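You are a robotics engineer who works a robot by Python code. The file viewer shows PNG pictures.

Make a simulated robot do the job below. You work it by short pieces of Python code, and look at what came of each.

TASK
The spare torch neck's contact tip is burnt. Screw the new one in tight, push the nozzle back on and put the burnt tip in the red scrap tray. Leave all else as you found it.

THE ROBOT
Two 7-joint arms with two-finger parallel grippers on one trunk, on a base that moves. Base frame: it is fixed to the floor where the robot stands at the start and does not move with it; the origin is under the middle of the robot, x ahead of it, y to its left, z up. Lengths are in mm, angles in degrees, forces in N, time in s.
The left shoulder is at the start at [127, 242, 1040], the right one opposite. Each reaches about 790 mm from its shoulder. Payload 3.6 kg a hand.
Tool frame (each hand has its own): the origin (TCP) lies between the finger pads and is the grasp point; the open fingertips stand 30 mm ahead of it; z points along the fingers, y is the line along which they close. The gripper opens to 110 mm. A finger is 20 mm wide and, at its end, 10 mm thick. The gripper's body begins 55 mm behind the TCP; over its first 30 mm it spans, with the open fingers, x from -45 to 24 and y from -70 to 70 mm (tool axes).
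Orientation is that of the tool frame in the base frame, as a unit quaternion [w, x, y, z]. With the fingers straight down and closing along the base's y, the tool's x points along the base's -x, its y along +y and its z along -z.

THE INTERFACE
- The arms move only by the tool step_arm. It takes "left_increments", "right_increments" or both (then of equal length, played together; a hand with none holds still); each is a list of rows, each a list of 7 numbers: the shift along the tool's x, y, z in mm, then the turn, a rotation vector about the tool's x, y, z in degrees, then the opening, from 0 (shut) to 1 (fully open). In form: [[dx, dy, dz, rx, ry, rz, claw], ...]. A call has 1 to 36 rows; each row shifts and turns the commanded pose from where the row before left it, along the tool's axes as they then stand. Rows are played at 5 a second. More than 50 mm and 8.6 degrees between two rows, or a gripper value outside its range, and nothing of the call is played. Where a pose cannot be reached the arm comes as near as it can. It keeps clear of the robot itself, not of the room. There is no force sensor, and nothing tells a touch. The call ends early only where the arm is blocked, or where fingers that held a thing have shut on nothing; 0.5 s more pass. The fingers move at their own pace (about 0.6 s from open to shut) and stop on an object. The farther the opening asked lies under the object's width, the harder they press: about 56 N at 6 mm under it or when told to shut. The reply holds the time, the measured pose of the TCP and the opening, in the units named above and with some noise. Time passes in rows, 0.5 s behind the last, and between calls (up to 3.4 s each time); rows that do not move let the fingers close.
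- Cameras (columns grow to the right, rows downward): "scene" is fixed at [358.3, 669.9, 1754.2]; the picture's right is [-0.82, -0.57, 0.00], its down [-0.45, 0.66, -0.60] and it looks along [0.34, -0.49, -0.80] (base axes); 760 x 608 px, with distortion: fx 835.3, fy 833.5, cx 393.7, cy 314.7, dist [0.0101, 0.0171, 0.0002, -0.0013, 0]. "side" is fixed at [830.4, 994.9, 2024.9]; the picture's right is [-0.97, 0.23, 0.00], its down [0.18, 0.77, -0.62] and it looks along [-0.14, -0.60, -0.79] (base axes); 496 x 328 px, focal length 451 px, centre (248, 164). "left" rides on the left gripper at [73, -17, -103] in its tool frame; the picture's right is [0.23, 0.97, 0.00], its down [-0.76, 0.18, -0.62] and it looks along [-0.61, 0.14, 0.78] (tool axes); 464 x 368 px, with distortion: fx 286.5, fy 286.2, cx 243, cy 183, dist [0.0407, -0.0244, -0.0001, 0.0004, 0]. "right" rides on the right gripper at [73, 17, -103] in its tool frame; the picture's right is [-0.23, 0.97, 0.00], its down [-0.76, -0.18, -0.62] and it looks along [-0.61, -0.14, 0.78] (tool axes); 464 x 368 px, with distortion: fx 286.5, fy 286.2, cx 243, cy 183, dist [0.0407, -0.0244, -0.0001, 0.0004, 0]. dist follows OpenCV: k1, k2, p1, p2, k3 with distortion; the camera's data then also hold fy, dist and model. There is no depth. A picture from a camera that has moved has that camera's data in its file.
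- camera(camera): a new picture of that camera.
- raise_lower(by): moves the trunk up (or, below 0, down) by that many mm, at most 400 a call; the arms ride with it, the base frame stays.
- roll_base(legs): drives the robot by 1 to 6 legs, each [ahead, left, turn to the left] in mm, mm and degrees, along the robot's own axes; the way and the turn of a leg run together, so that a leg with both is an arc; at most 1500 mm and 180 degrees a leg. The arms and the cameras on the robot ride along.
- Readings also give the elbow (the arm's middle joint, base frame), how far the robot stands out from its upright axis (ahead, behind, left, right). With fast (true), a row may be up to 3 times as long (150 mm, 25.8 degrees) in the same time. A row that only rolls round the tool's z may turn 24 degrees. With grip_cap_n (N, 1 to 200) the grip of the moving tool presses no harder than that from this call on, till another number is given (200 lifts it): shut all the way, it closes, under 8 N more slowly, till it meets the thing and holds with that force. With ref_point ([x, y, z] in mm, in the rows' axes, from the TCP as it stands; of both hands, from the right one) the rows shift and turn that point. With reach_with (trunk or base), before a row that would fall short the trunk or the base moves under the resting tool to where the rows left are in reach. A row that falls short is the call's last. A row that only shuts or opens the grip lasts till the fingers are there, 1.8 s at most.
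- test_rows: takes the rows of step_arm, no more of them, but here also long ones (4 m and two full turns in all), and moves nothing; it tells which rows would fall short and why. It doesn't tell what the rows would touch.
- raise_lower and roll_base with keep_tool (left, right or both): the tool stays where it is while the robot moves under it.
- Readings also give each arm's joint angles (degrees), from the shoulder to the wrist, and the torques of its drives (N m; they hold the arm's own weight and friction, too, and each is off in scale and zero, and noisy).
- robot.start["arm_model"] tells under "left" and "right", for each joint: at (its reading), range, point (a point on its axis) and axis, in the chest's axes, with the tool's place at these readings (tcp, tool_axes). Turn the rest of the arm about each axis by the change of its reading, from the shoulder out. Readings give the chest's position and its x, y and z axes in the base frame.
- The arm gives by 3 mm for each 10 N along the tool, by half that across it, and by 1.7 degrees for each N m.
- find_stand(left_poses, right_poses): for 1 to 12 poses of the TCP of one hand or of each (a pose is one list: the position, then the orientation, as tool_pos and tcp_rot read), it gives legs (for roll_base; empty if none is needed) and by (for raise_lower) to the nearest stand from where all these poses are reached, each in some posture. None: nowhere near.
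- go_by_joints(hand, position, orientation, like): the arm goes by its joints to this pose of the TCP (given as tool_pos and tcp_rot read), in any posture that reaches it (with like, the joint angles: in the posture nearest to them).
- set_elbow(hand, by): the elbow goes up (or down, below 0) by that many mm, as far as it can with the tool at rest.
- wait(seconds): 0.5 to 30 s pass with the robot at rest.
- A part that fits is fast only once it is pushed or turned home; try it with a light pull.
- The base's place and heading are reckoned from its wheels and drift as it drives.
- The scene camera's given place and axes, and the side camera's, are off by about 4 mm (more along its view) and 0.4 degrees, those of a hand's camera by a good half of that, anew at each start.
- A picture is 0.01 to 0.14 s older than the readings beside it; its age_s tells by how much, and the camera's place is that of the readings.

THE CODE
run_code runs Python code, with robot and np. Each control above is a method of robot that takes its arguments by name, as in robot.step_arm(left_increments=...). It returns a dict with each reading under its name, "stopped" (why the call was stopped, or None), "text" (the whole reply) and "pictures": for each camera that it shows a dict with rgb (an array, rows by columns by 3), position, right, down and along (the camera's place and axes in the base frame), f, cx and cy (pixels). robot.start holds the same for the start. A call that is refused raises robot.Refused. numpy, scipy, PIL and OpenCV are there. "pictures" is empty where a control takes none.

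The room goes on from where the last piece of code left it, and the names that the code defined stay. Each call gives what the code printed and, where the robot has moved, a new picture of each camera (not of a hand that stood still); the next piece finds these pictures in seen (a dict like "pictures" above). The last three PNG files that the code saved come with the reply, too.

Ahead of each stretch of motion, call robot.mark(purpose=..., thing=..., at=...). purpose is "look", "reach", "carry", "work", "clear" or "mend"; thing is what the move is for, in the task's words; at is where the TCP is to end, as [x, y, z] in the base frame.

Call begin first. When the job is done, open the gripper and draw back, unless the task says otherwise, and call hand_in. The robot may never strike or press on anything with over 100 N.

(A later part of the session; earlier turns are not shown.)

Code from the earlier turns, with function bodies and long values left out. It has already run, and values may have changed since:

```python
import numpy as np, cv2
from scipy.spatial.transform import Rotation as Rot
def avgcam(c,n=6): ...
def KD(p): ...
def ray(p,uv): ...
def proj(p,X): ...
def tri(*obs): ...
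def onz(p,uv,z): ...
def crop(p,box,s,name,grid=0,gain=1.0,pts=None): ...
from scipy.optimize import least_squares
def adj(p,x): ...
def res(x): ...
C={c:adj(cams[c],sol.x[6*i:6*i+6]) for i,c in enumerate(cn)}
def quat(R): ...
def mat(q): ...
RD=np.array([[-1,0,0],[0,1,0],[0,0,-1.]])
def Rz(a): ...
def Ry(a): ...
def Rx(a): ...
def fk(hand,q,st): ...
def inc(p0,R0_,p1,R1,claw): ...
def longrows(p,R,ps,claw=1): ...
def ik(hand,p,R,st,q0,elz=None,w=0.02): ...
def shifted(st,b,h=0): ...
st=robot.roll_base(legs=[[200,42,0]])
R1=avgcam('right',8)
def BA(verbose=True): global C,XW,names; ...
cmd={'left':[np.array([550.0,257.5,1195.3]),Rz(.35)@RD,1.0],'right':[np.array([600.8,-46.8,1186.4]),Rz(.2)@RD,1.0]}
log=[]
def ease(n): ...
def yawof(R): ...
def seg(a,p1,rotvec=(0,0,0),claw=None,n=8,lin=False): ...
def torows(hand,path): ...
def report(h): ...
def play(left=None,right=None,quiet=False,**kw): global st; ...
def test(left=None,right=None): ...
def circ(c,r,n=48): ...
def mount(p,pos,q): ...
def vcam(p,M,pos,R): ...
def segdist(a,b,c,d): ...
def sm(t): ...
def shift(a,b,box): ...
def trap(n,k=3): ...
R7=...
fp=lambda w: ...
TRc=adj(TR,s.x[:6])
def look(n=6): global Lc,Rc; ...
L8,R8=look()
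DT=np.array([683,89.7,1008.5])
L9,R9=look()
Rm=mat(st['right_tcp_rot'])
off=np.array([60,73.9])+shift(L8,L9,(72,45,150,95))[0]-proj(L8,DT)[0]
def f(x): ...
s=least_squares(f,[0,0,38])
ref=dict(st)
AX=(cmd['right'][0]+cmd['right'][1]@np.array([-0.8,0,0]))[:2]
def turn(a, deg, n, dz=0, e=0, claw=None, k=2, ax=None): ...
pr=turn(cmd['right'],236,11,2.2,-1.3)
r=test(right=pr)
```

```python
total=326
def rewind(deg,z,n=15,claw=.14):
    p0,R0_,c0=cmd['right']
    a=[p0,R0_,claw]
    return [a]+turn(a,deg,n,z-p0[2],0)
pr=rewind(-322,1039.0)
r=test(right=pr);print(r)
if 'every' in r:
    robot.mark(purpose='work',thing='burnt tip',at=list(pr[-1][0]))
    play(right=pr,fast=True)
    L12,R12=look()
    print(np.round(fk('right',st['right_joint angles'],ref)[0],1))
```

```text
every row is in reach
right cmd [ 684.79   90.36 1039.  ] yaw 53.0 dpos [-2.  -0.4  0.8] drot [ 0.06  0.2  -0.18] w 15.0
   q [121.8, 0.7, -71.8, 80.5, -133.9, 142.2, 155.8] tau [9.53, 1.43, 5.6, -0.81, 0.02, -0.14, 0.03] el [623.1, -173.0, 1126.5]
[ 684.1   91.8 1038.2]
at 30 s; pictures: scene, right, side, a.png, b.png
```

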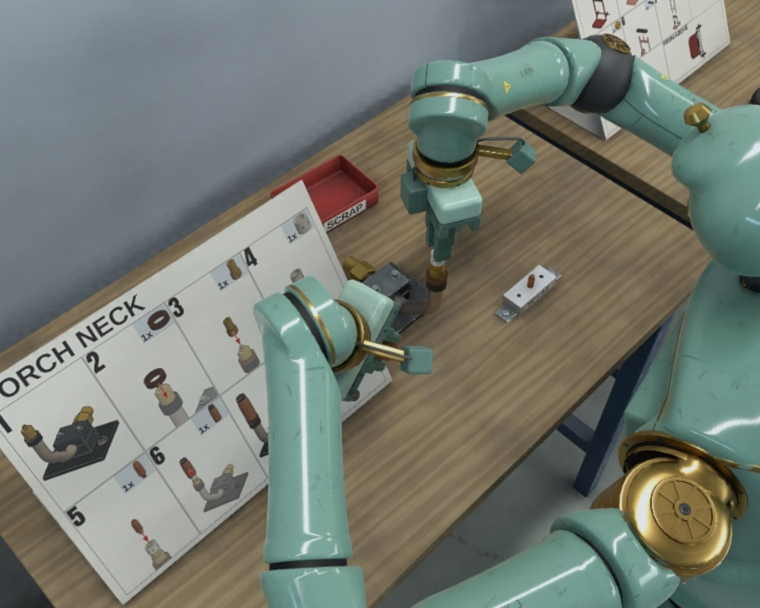

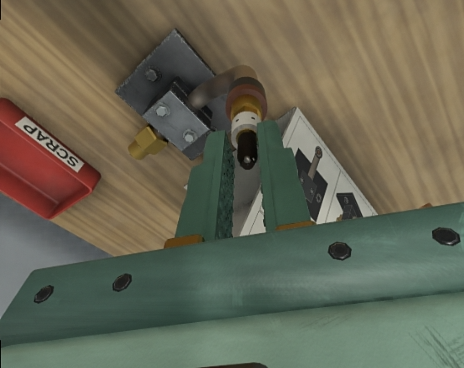

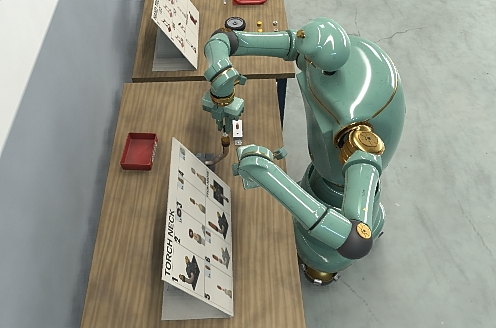

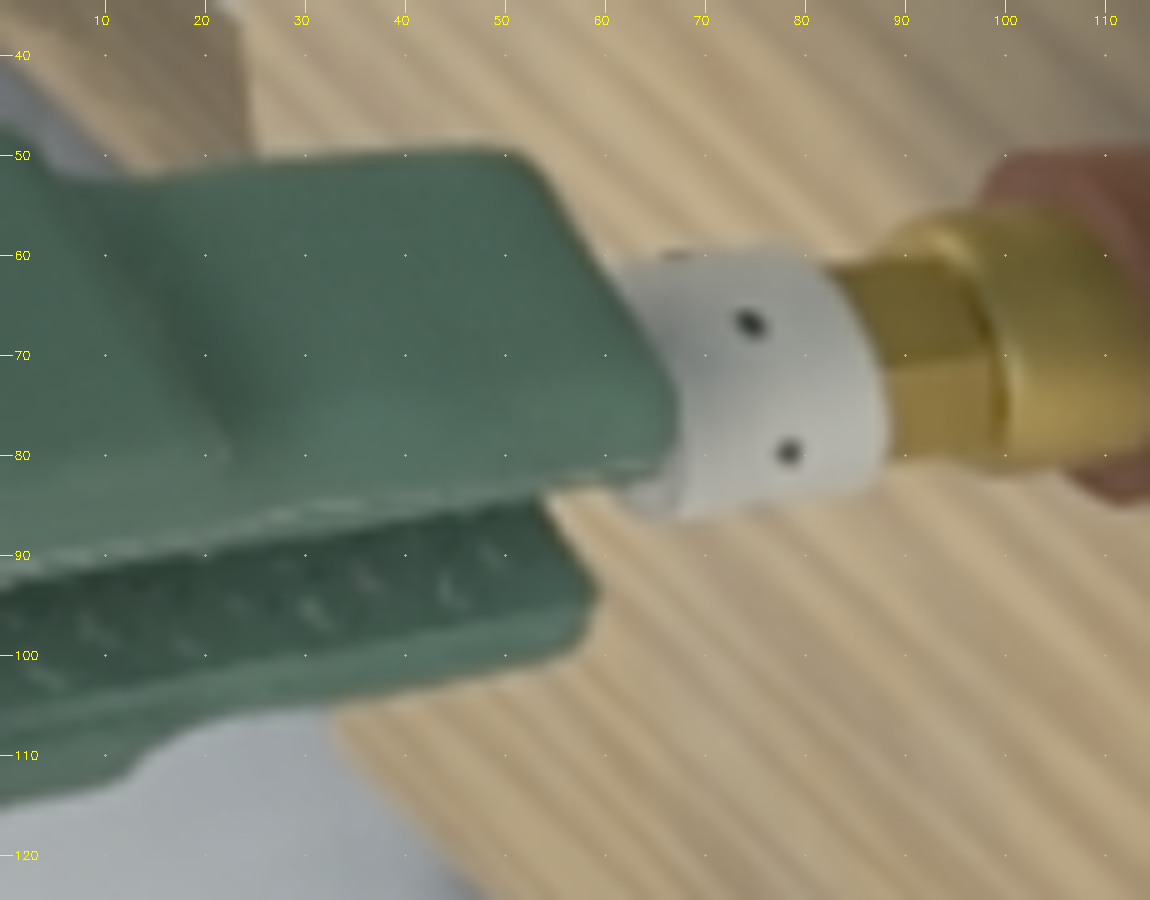

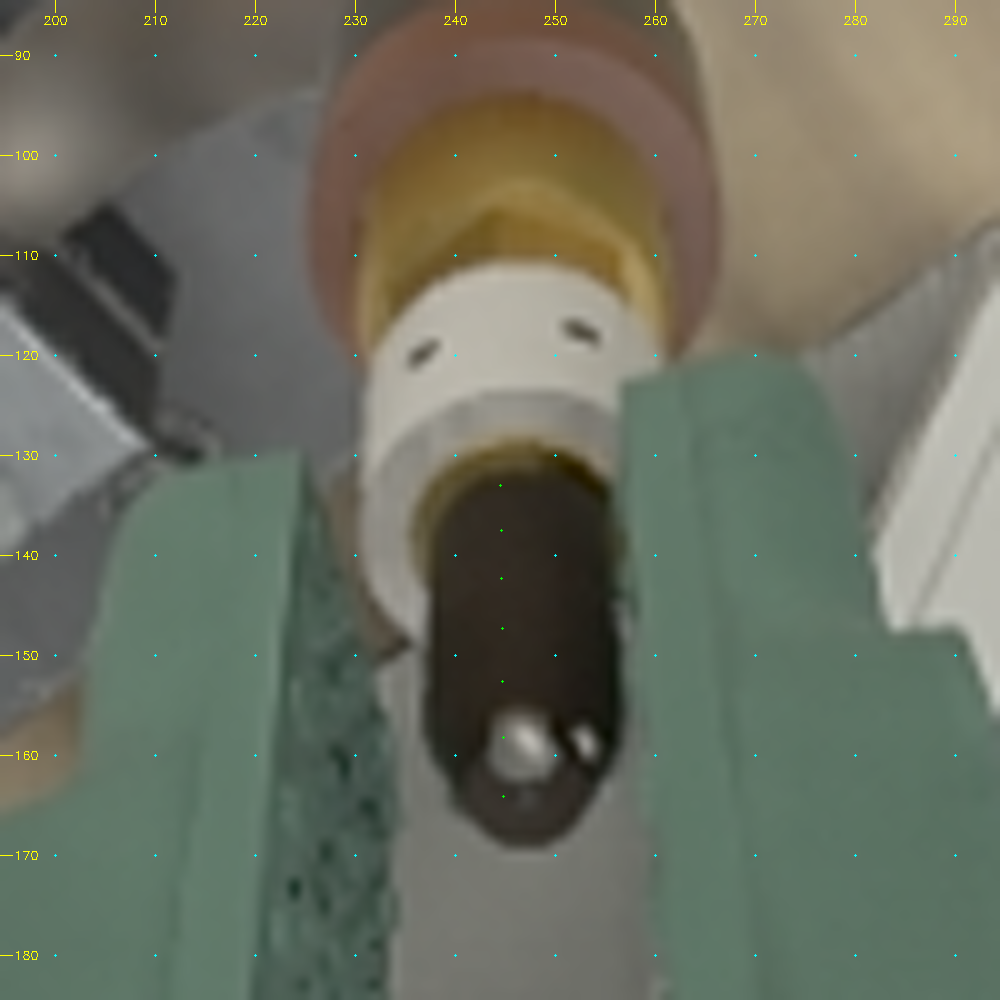

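```python
Rm=mat(st['right_tcp_rot'])
off=np.array([60,73.9])+shift(L8,L12,(72,45,150,95))[0]-proj(L8,DT)[0]
def f(x):
    tcp=DT-Rm@x[:3]
    r=list(proj(L8,tcp+Rm@np.array([-9.6,-8.4,29.84]))[0]+off-[59.4,93.3])
    r+=list(proj(TRc,x[:3])[0]-[246.4,138.1])+list(proj(TRc,x[:3]-[0,0,x[3]])[0]-[247,164.2])
    return r
s=least_squares(f,[0,0,38,23]);print(s.x,s.fun)
AX=np.array([683.7,90.3])
def stroke(deg,dz,n=15,e=0):
    p0,R0_,c0=cmd['right']
    a=[np.r_[AX-(R0_@np.array([e,0,0]))[:2],p0[2]],R0_,0.0]
    return [[p0,R0_,0.0]]+turn(a,deg,n,dz,e)
pr=stroke(326,3.2)
r=test(right=pr);print(r)
if 'every' in r:
    robot.mark(purpose='work',thing='burnt tip',at=list(pr[-1][0]))
    play(right=pr,fast=True);total+=326
    L13,R13=look()
    print(np.round(fk('right',st['right_joint angles'],ref)[0],1))
```

```text
[-0.05319215  0.95085116 33.82848171 24.11222298] [-0.12945916  0.45991742 -0.02313154  0.32046957 -0.09453285  0.00194639]
every row is in reach
right cmd [ 683.7   90.3 1042.2] yaw 19.0 dpos [-1.1  0.6 -4.4] drot [-0.07  0.29  0.11] w 8.4
   q [138.8, 2.7, -94.5, 80.3, -95.9, 113.4, -159.1] tau [10.86, 4.68, 6.1, -3.91, -0.92, -0.47, 0.01] el [595.2, -181.8, 1201.0]
[ 684.5   91.9 1036.9]
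at 34 s; pictures: scene, right, side, a.png, b.png
```

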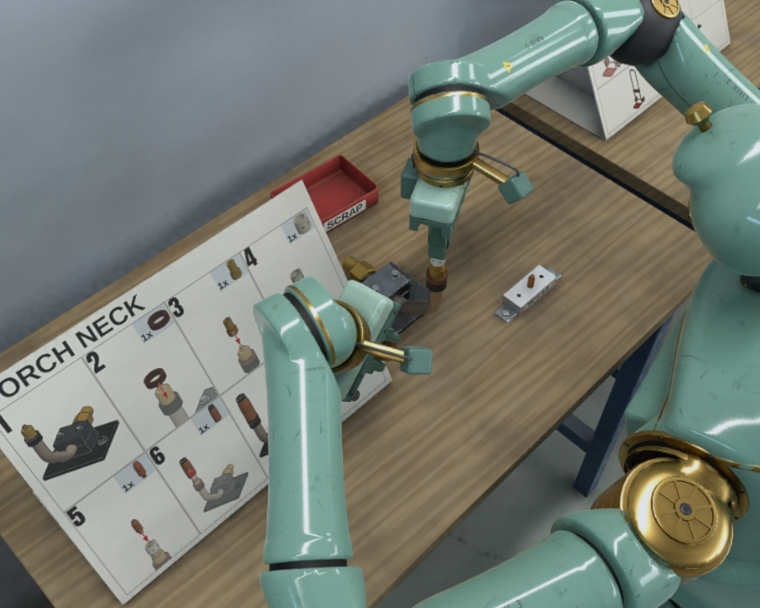

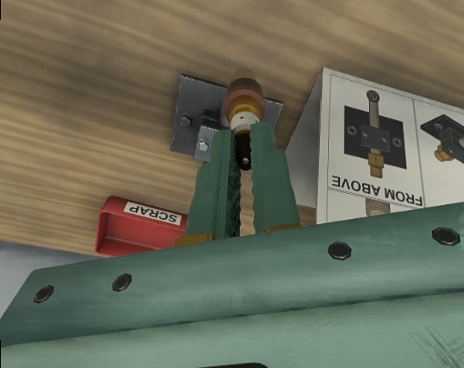

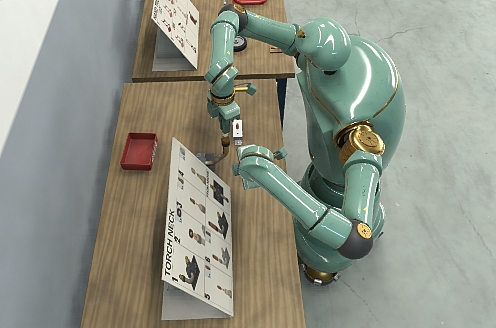

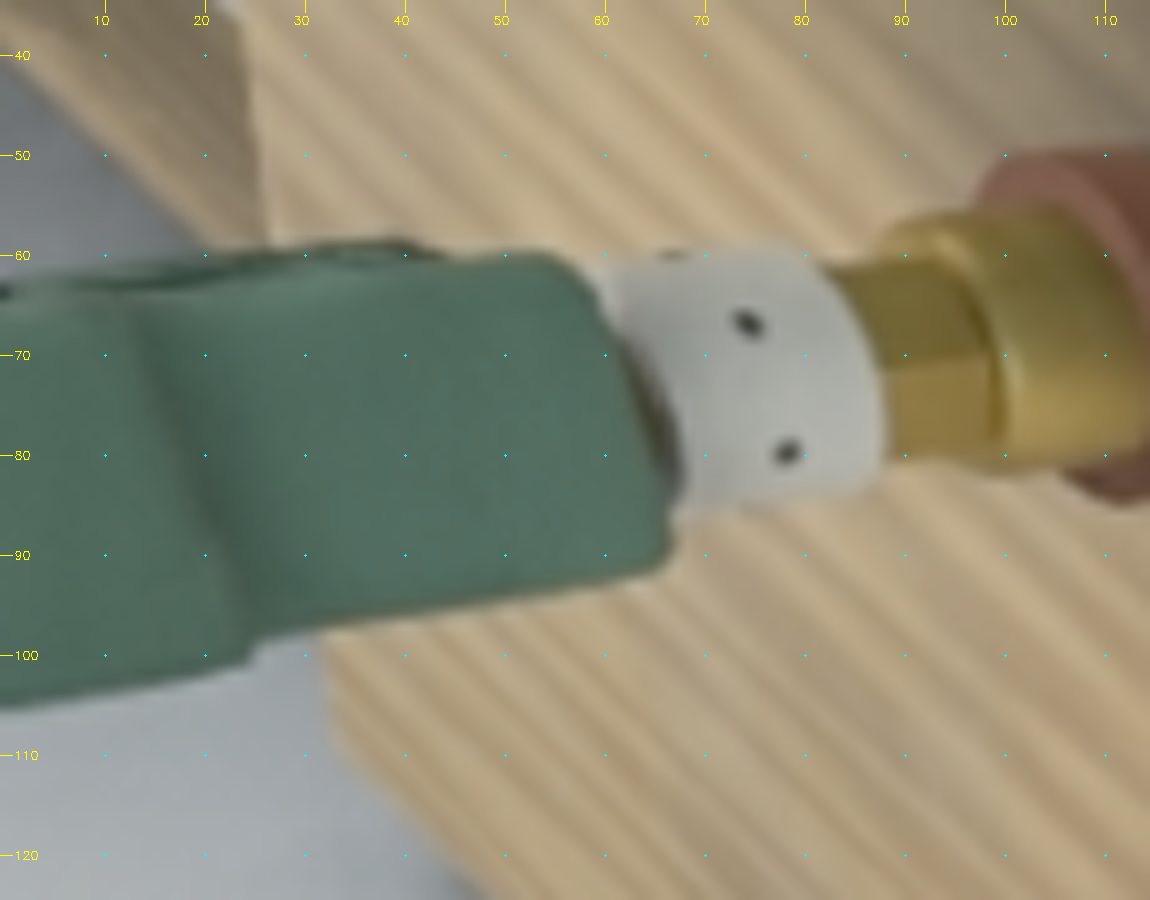

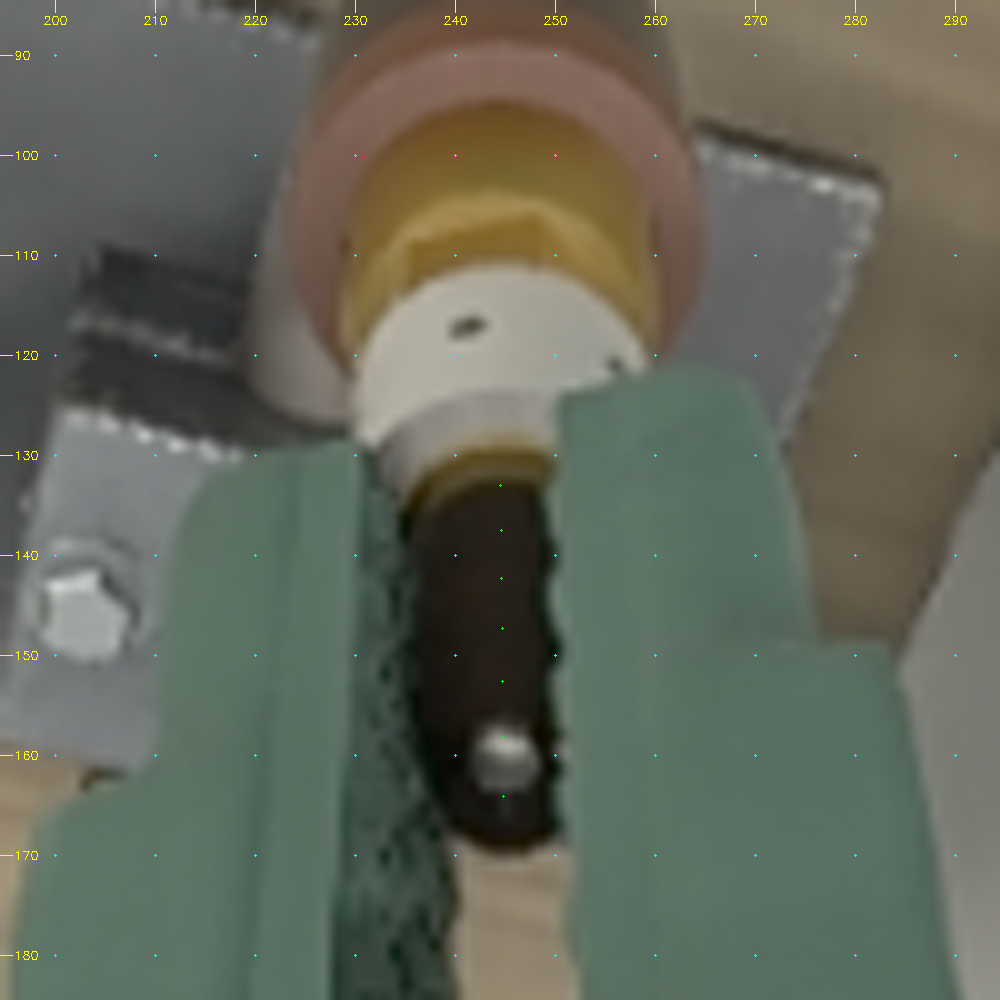

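```python
def cycle(back,z,deg,dz):
    sv=cmd['right'];a=rewind(back,z);cmd['right']=a[-1];b=stroke(deg,dz);cmd['right']=sv;return a+b
pr=cycle(-326,1039.8,326,3.2)
r=test(right=pr);print(r)
if 'every' in r:
    robot.mark(purpose='work',thing='burnt tip',at=list(pr[-1][0]))
    play(right=pr,fast=True);total+=326
    L14,R14=look()
    print(np.round(fk('right',st['right_joint angles'],ref)[0],1))
```

```text
every row is in reach
right cmd [ 683.7   90.3 1043. ] yaw 19.0 dpos [-1.1  0.5 -5.3] drot [0.15 0.33 0.23] w 8.4
   q [139.3, 2.9, -94.6, 80.6, -95.4, 113.1, -159.1] tau [10.82, 4.63, 5.88, -3.73, -0.71, 0.11, 0.02] el [596.6, -186.2, 1202.7]
[ 683.4   91.4 1039.3]
at 41 s; pictures: scene, side, a.png, b.png
```

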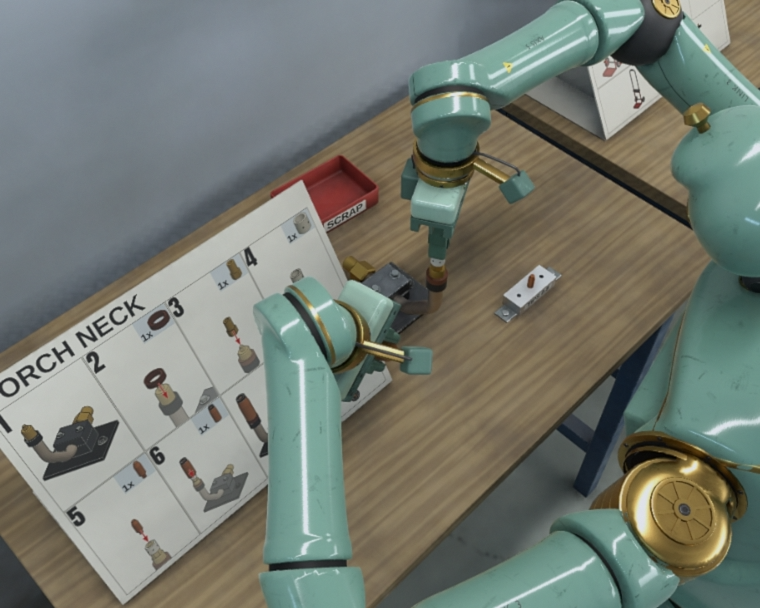

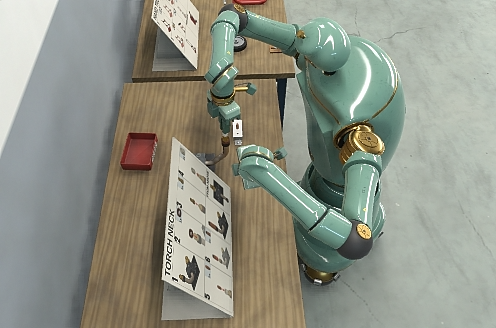

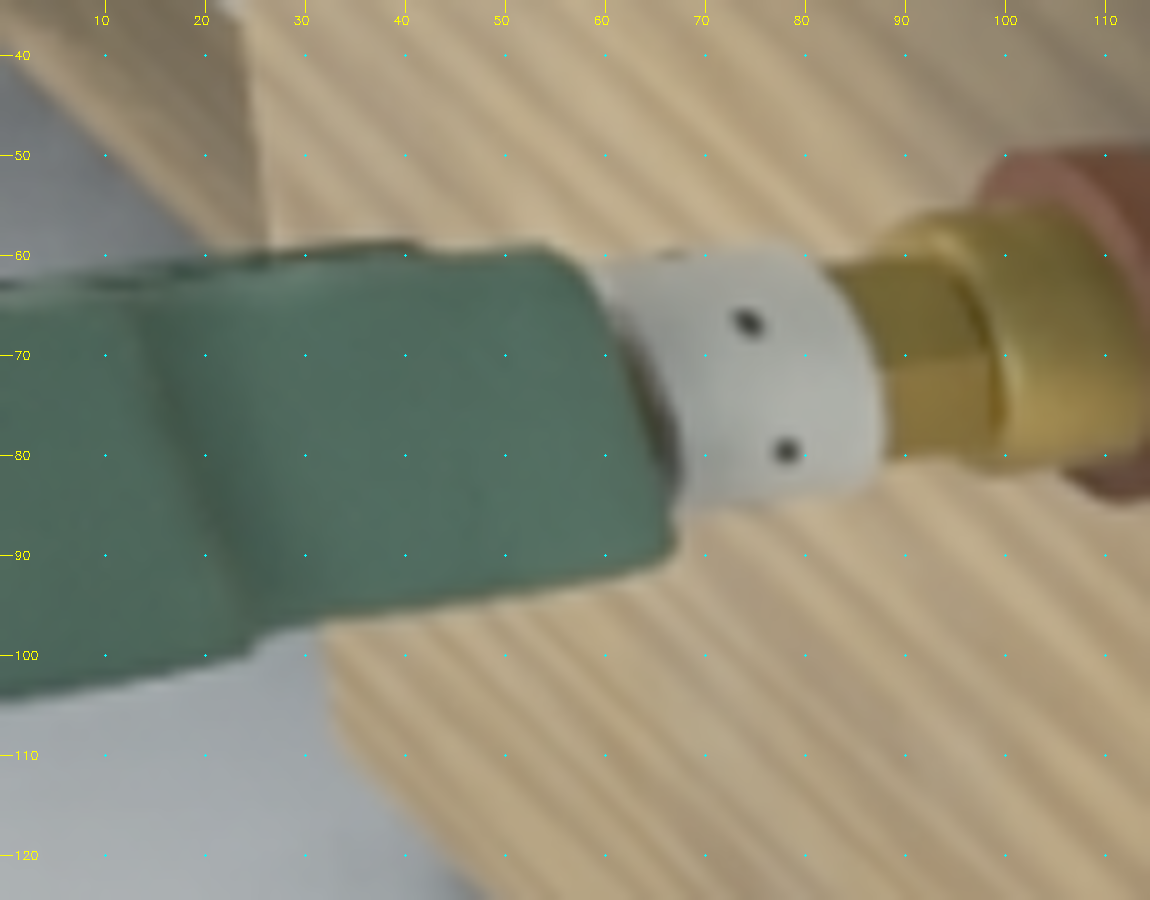

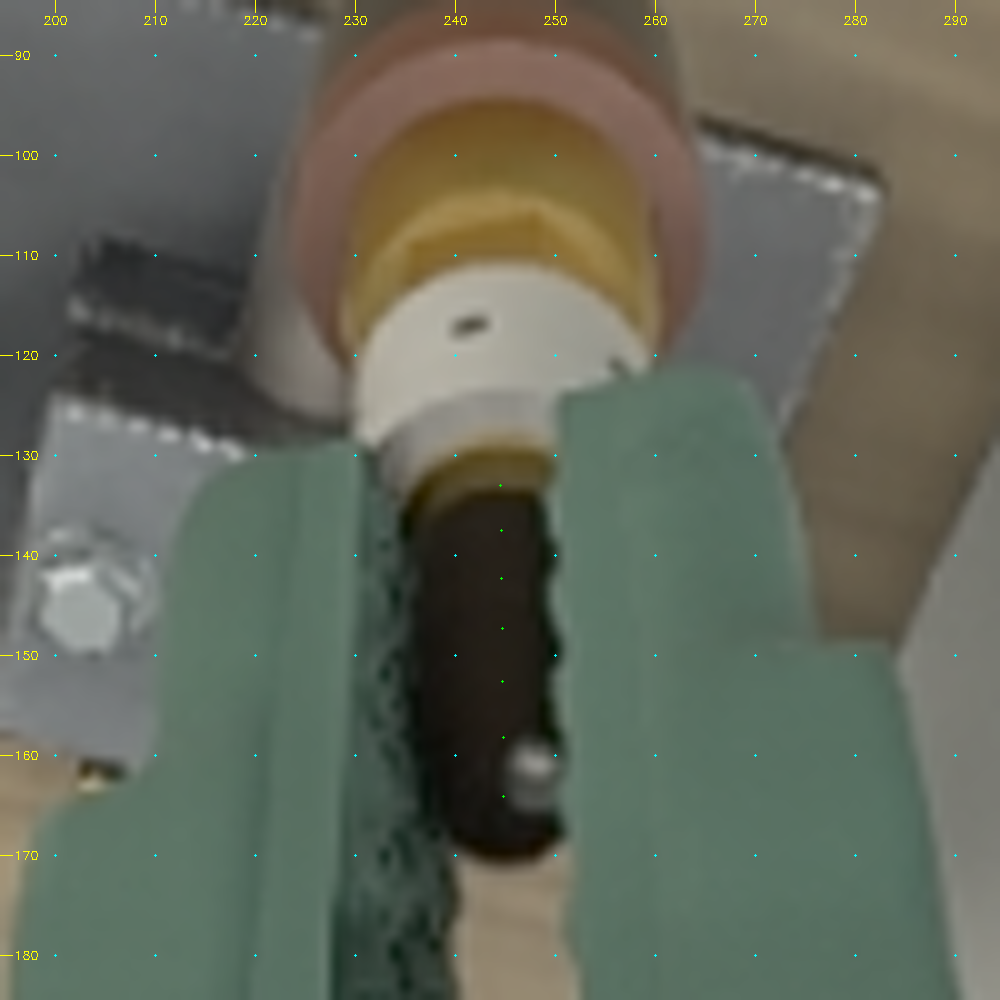

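```python
pr=cycle(-326,1041.6,326,3.2)
r=test(right=pr);print(r)
if 'every' in r:
    robot.mark(purpose='work',thing='burnt tip',at=list(pr[-1][0]))
    play(right=pr,fast=True);total+=326
    L15,R15=look()
    print(np.round(fk('right',st['right_joint angles'],ref)[0],1));print(st['text'])
```

```text
every row is in reach
right cmd [ 683.7   90.3 1044.8] yaw 19.0 dpos [-1.7  2.1 -3.8] drot [0.04 0.31 0.23] w 8.4
   q [139.8, 3.0, -94.8, 80.7, -94.8, 112.8, -158.9] tau [10.66, 4.26, 5.89, -3.66, -0.47, 0.16, 0.11] el [596.1, -187.4, 1205.2]
[ 682.7   91.2 1041.5]
time_s: 48.2
left_tool_pos: [657.9, 258.4, 1021.9]
left_tcp_rot: [0.002, -0.002, 0.954, -0.299]
left_width: 24.6
left_joint angles: [120.5, 67.1, -77.7, 116.2, -83.1, 97.0, -155.3]
left_joint torques: [10.69, -1.67, 6.62, -1.42, 0.37, -0.25, 0.03]
left_elbow: [466.1, 561.2, 1079.1]
right_tool_pos: [682.0, 92.4, 1041.0]
right_tcp_rot: [-0.001, -0.167, 0.986, 0.0]
right_width: 8.4
right_joint angles: [139.8, 3.0, -94.8, 80.7, -94.8, 112.8, -158.9]
right_joint torques: [10.66, 4.26, 5.89, -3.66, -0.47, 0.16, 0.11]
right_elbow: [596.1, -187.4, 1205.2]
right joints allow a turn about the tool's z of: [360.0, -10.0]
trunk travel left (down, up): [-159.0, 604.0]
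robot x, y, heading: [200.3, 46.0, 0.3]
stands out: [542.0, 314.0, 588.0, 301.0]
chest position: [309.5, 42.8, 1044.7]
chest axes: [[0.9527, 0.0027, -0.3038], [-0.0031, 1.0, -0.0006], [0.3038, 0.0015, 0.9527]]
at 48 s; pictures: scene, side, a.png, b.png
```

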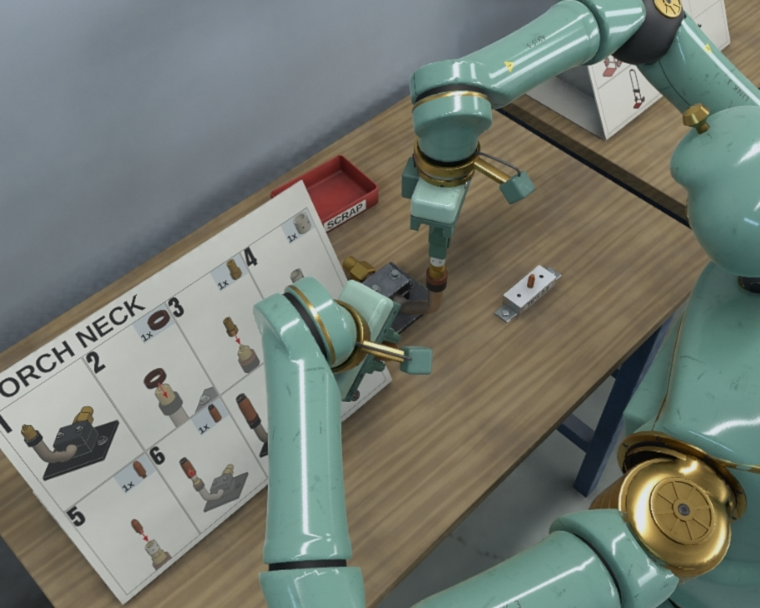

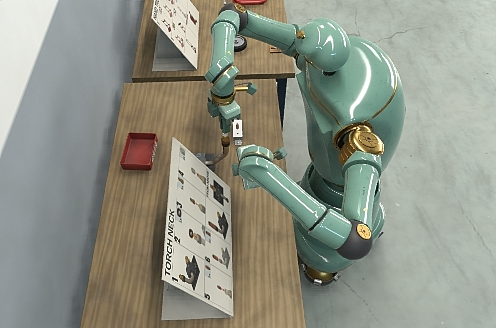

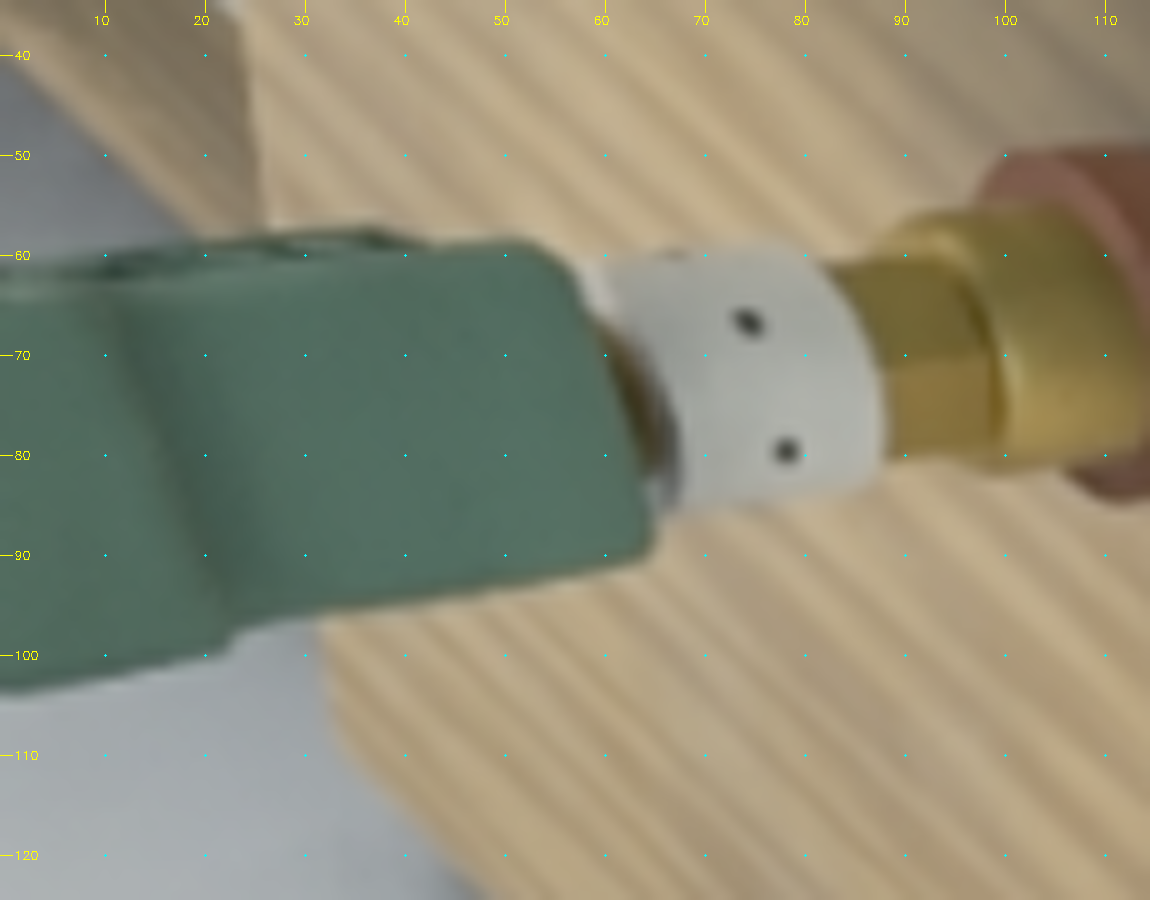

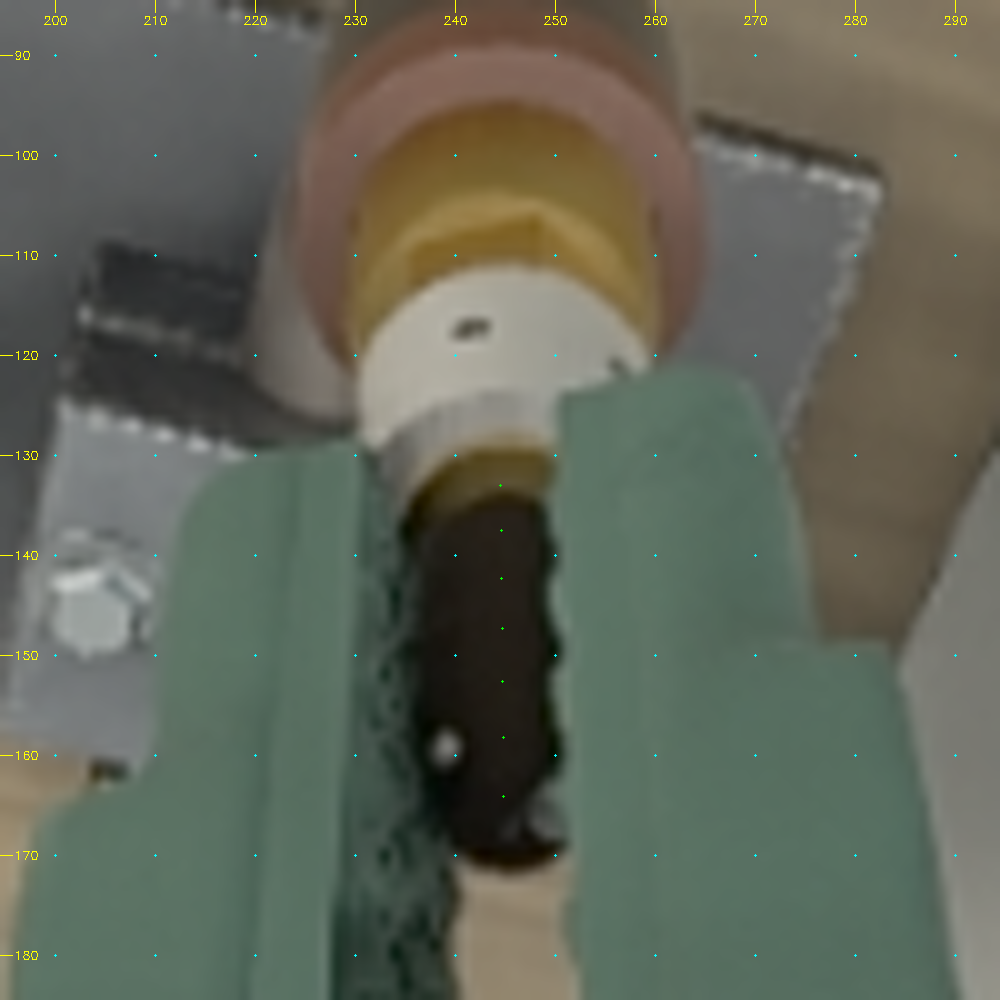

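```python
def jac(hand,s,d=20):
    P_,R_,pts,axs=fk(hand,s[hand+'_joint angles'],s)
    g=np.array([0,0,9.81])
    def col(p,k):return np.array([np.cross(axs[i],(p-pts[i])/1000)@g if i<k else 0 for i in range(7)])
    Gm=np.c_[col(pts[3],3),col(pts[5],5),col(P_-100*R_[:,2],7)]
    pt=P_+d*R_[:,2]
    J=np.array([np.cross(axs[i],(pt-pts[i])/1000) for i in range(7)])
    return Gm,J
def fitg(hand,ss):
    A=np.vstack([jac(hand,s)[0] for s in ss]);b=np.concatenate([s[hand+'_joint torques'] for s in ss])
    m=np.linalg.lstsq(A,b,rcond=None)[0];print(m,(A@m-b).reshape(-1,7).round(2));return m
for i,(c,s) in enumerate(log):print(i,s['time_s'],s['right_width'],end=' | ')
mR=fitg('right',[log[i][1] for i in(0,4,5,6,10)])
def force(hand,s,m):
    Gm,J=jac(hand,s);w=np.array([1,1,1,1,3,3,3.])
    return np.linalg.lstsq(J*w[:,None],(np.array(s[hand+'_joint torques'])-Gm@m)*w,rcond=None)[0].round(1)
for i,(c,s) in enumerate(log):print(i,force('right',s,mR))
```

```text
0 6.2 110.1 | 1 8.5 110.1 | 2 10.0 110.1 | 3 11.5 110.1 | 4 15.0 110.1 | 5 19.5 23.8 | 6 20.8 15.1 | 7 22.1 8.0 | 8 23.7 8.0 | 9 26.2 7.9 | 10 30.1 15.0 | 11 33.9 8.4 | 12 41.2 8.4 | 13 48.2 8.4 | [ 1.2850077   4.70030429 -2.95411843] [[ 0.26  0.85 -0.21  0.21  0.04 -0.   -0.08]
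 [-0.03  1.27 -0.26  0.11  0.06 -0.01 -0.06]
 [ 0.17  0.45 -0.43  0.22  0.05  0.02 -0.1 ]
 [ 0.01 -0.16 -0.39  0.25  0.04 -0.03 -0.09]
 [ 0.36 -0.14 -0.4   0.03 -0.02  0.14 -0.03]]
0 [ 0.   1.6 -0.5]
1 [ 0.1  1.7 -0.1]
2 [-0.1  0.9  0.1]
3 [ 0.1  1.7 -0.1]
4 [-0.1  2.2 -0.4]
5 [0.1 1.1 0.2]
6 [ 0.1 -0.2  0.6]
7 [ 2.1  0.3 -0.6]
8 [ 0.7 -2.9 -0.9]
9 [ 2.1 -1.5  4.9]
10 [ 0.3  0.6 -0. ]
11 [ 3.9 -0.4  4.8]
12 [ 2.2 -2.7  4.9]
13 [ 1.3 -2.1  4.6]
at 48 s; pictures: none, as the robot has not moved
```

```python
AX=np.array([684.0,90.3])
pr=cycle(-326,1042.6,326,4.0)
r=test(right=pr);print(r)
if 'every' in r:
    robot.mark(purpose='work',thing='burnt tip',at=list(pr[-1][0]))
    play(right=pr,fast=True);total+=326
    L16,R16=look()
    print(np.round(fk('right',st['right_joint angles'],ref)[0],1),force('right',st,mR))
```

```text
every row is in reach
right cmd [ 684.    90.3 1046.6] yaw 19.0 dpos [ 0.8  1.  -2.6] drot [0.04 0.31 0.23] w 8.4
   q [139.8, 2.6, -95.0, 79.6, -95.0, 113.6, -159.9] tau [9.62, 2.14, 5.02, -3.0, -0.04, 0.02, 0.09] el [591.0, -184.2, 1204.2]
[ 685.1   91.2 1042.5] [-0.1  0.7  0.3]
at 55 s; pictures: scene, right, side, a.png, b.png
```

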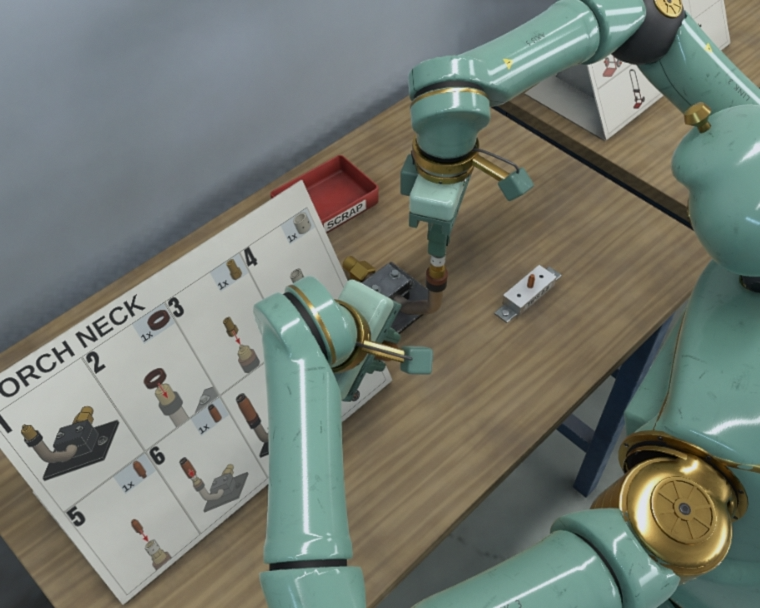

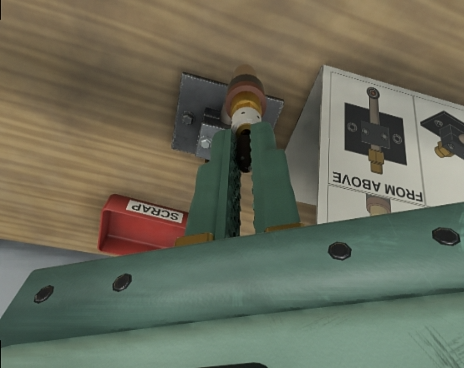

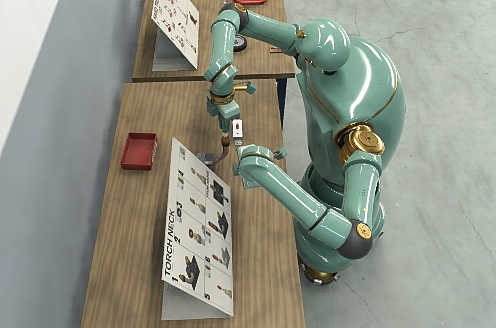

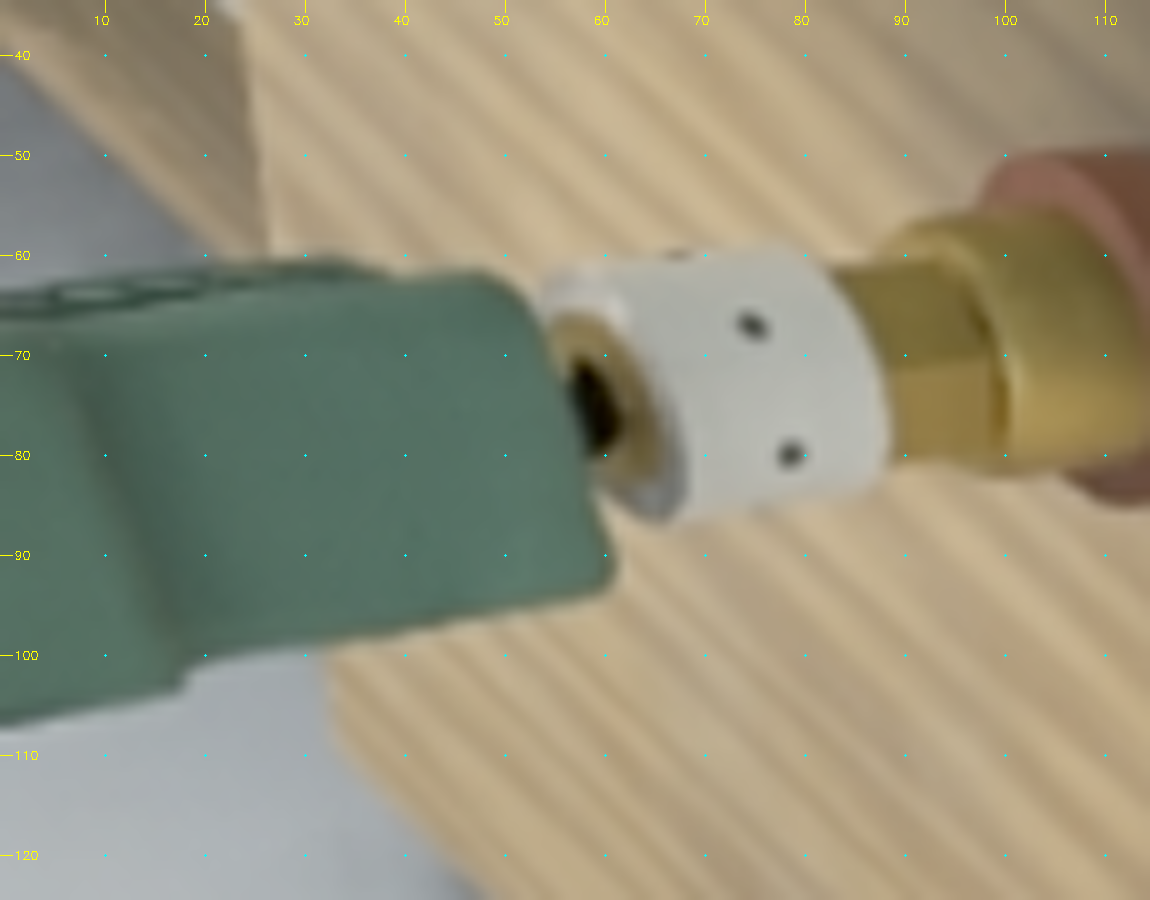

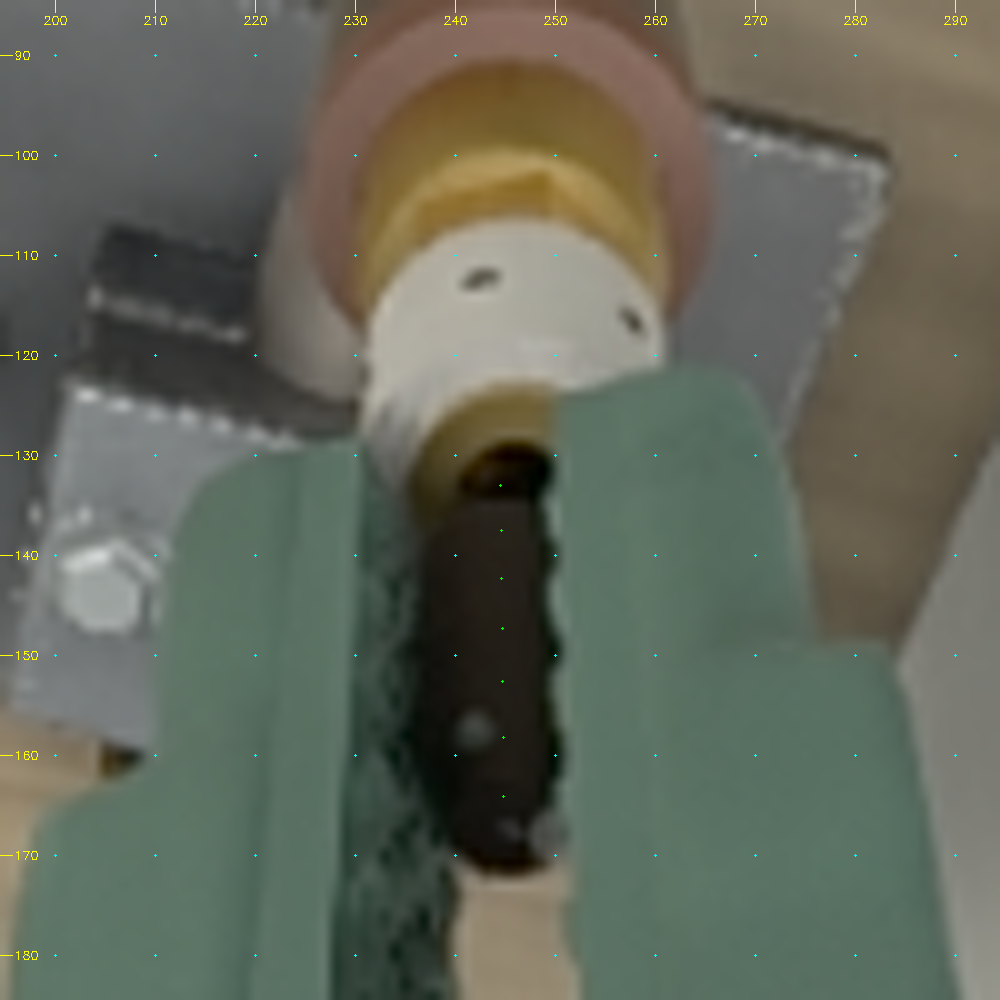

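```python
Rfree=R16;Lfree=L16;stfree=dict(st);cmdfree=[x.copy() if hasattr(x,'copy') else x for x in cmd['right']]
crop(R7,(0,70,120,210),7,'a.png',10,1.3)
crop(R1,(240,175,335,240),10,'b.png',10,1.3)
S,D=C['S'],C['D']
print('far/right',tri((S,(340,154)),(D,(128,132))))
print('near/right',tri((S,(378.5,186)),(D,(155.5,133))))
print('far/left',tri((S,(269,192.5)),(D,(120,163))))
print('floor far/right',tri((S,(341,170.5)),(D,(130.3,138.5))))
```

```text
far/right (array([ 988. , -113.3,  861.1]), [0.3, 0.3])
near/right (array([896.3, -87.9, 860.9]), [0.5, 0.5])
far/left (array([1023.3,   18.9,  862.9]), [0.1, 0.1])
floor far/right (array([ 987. , -112.2,  827.7]), [0.5, 0.5])
at 55 s; pictures: a.png, b.png
```

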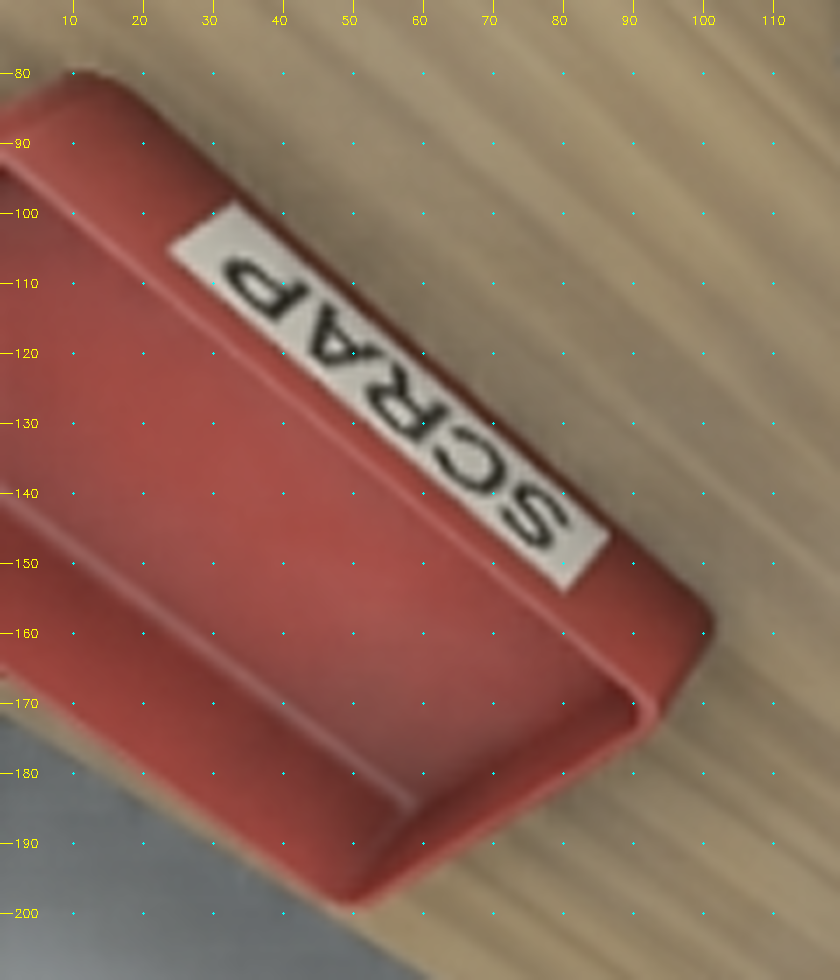

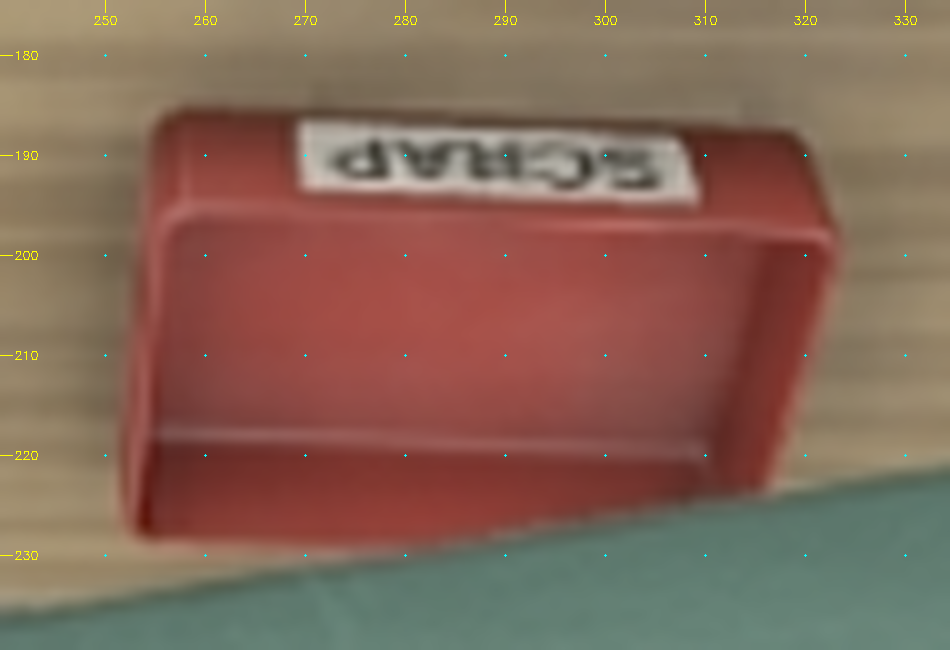

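```python
from scipy.interpolate import PchipInterpolator
from scipy.spatial.transform import Slerp
def spline(a,keys,R1_,r0,r1,claw=None,c0=0,c1=None):
    # keys: list of (row,pos); rotation between rows r0..r1
    n=keys[-1][0];t=[-1,0]+[k[0] for k in keys]+[n+1];Pp=[a[0],a[0]]+[k[1] for k in keys]+[keys[-1][1]]
    f=PchipInterpolator(t,np.array(Pp,float));sl=Slerp([0,1],Rot.from_matrix([a[1],R1_]))
    claw=a[2] if claw is None else claw;c1=n if c1 is None else c1
    return [[f(i),sl(sm((i-r0)/(r1-r0))).as_matrix(),a[2]+(claw-a[2])*sm((i-c0)/(c1-c0))] for i in range(1,n+1)]
p0=cmd['right'][0];RT=Rz(-12)@Ry(-26)@RD
pr=spline(cmd['right'],[(3,p0+[0,0,18]),(5,[715,50,1068]),(9,[830,-30,1020]),(13,[932,-38,925]),(17,[942,-38,872])],RT,3,14)
print(np.abs(np.array(torows('right',pr))).max(0))
r=test(right=pr);print(r)
if 'every' in r:
    robot.mark(purpose='carry',thing='burnt tip',at=list(pr[-1][0]))
    play(right=pr);print(force('right',st,mR))
    L17=avgcam('left');R17=avgcam('right');S17=avgcam('scene')
    crop(L17,(0,35,180,215),6,'a.png',10,1.3);crop(S17,(260,110,420,250),7,'b.png',10,1.3)
```

```text
[25.26285217 31.10414404 35.08569449  0.94643026  3.42187301  4.14404448  0.        ]
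every row is in reach
right cmd [942. -38. 872.] yaw -12.0 dpos [ 1.5 -0.3 -2.7] drot [ 0.11  0.18 -0.12] w 8.4
   q [115.4, 6.3, -107.3, 53.2, -120.0, 81.1, -140.3] tau [13.1, 0.07, 4.57, -1.62, -0.55, -0.5, 0.11] el [636.1, -204.4, 1072.1]
[ 9.2  1.7 -0.7]
at 59 s; pictures: scene, right, side, a.png, b.png
```

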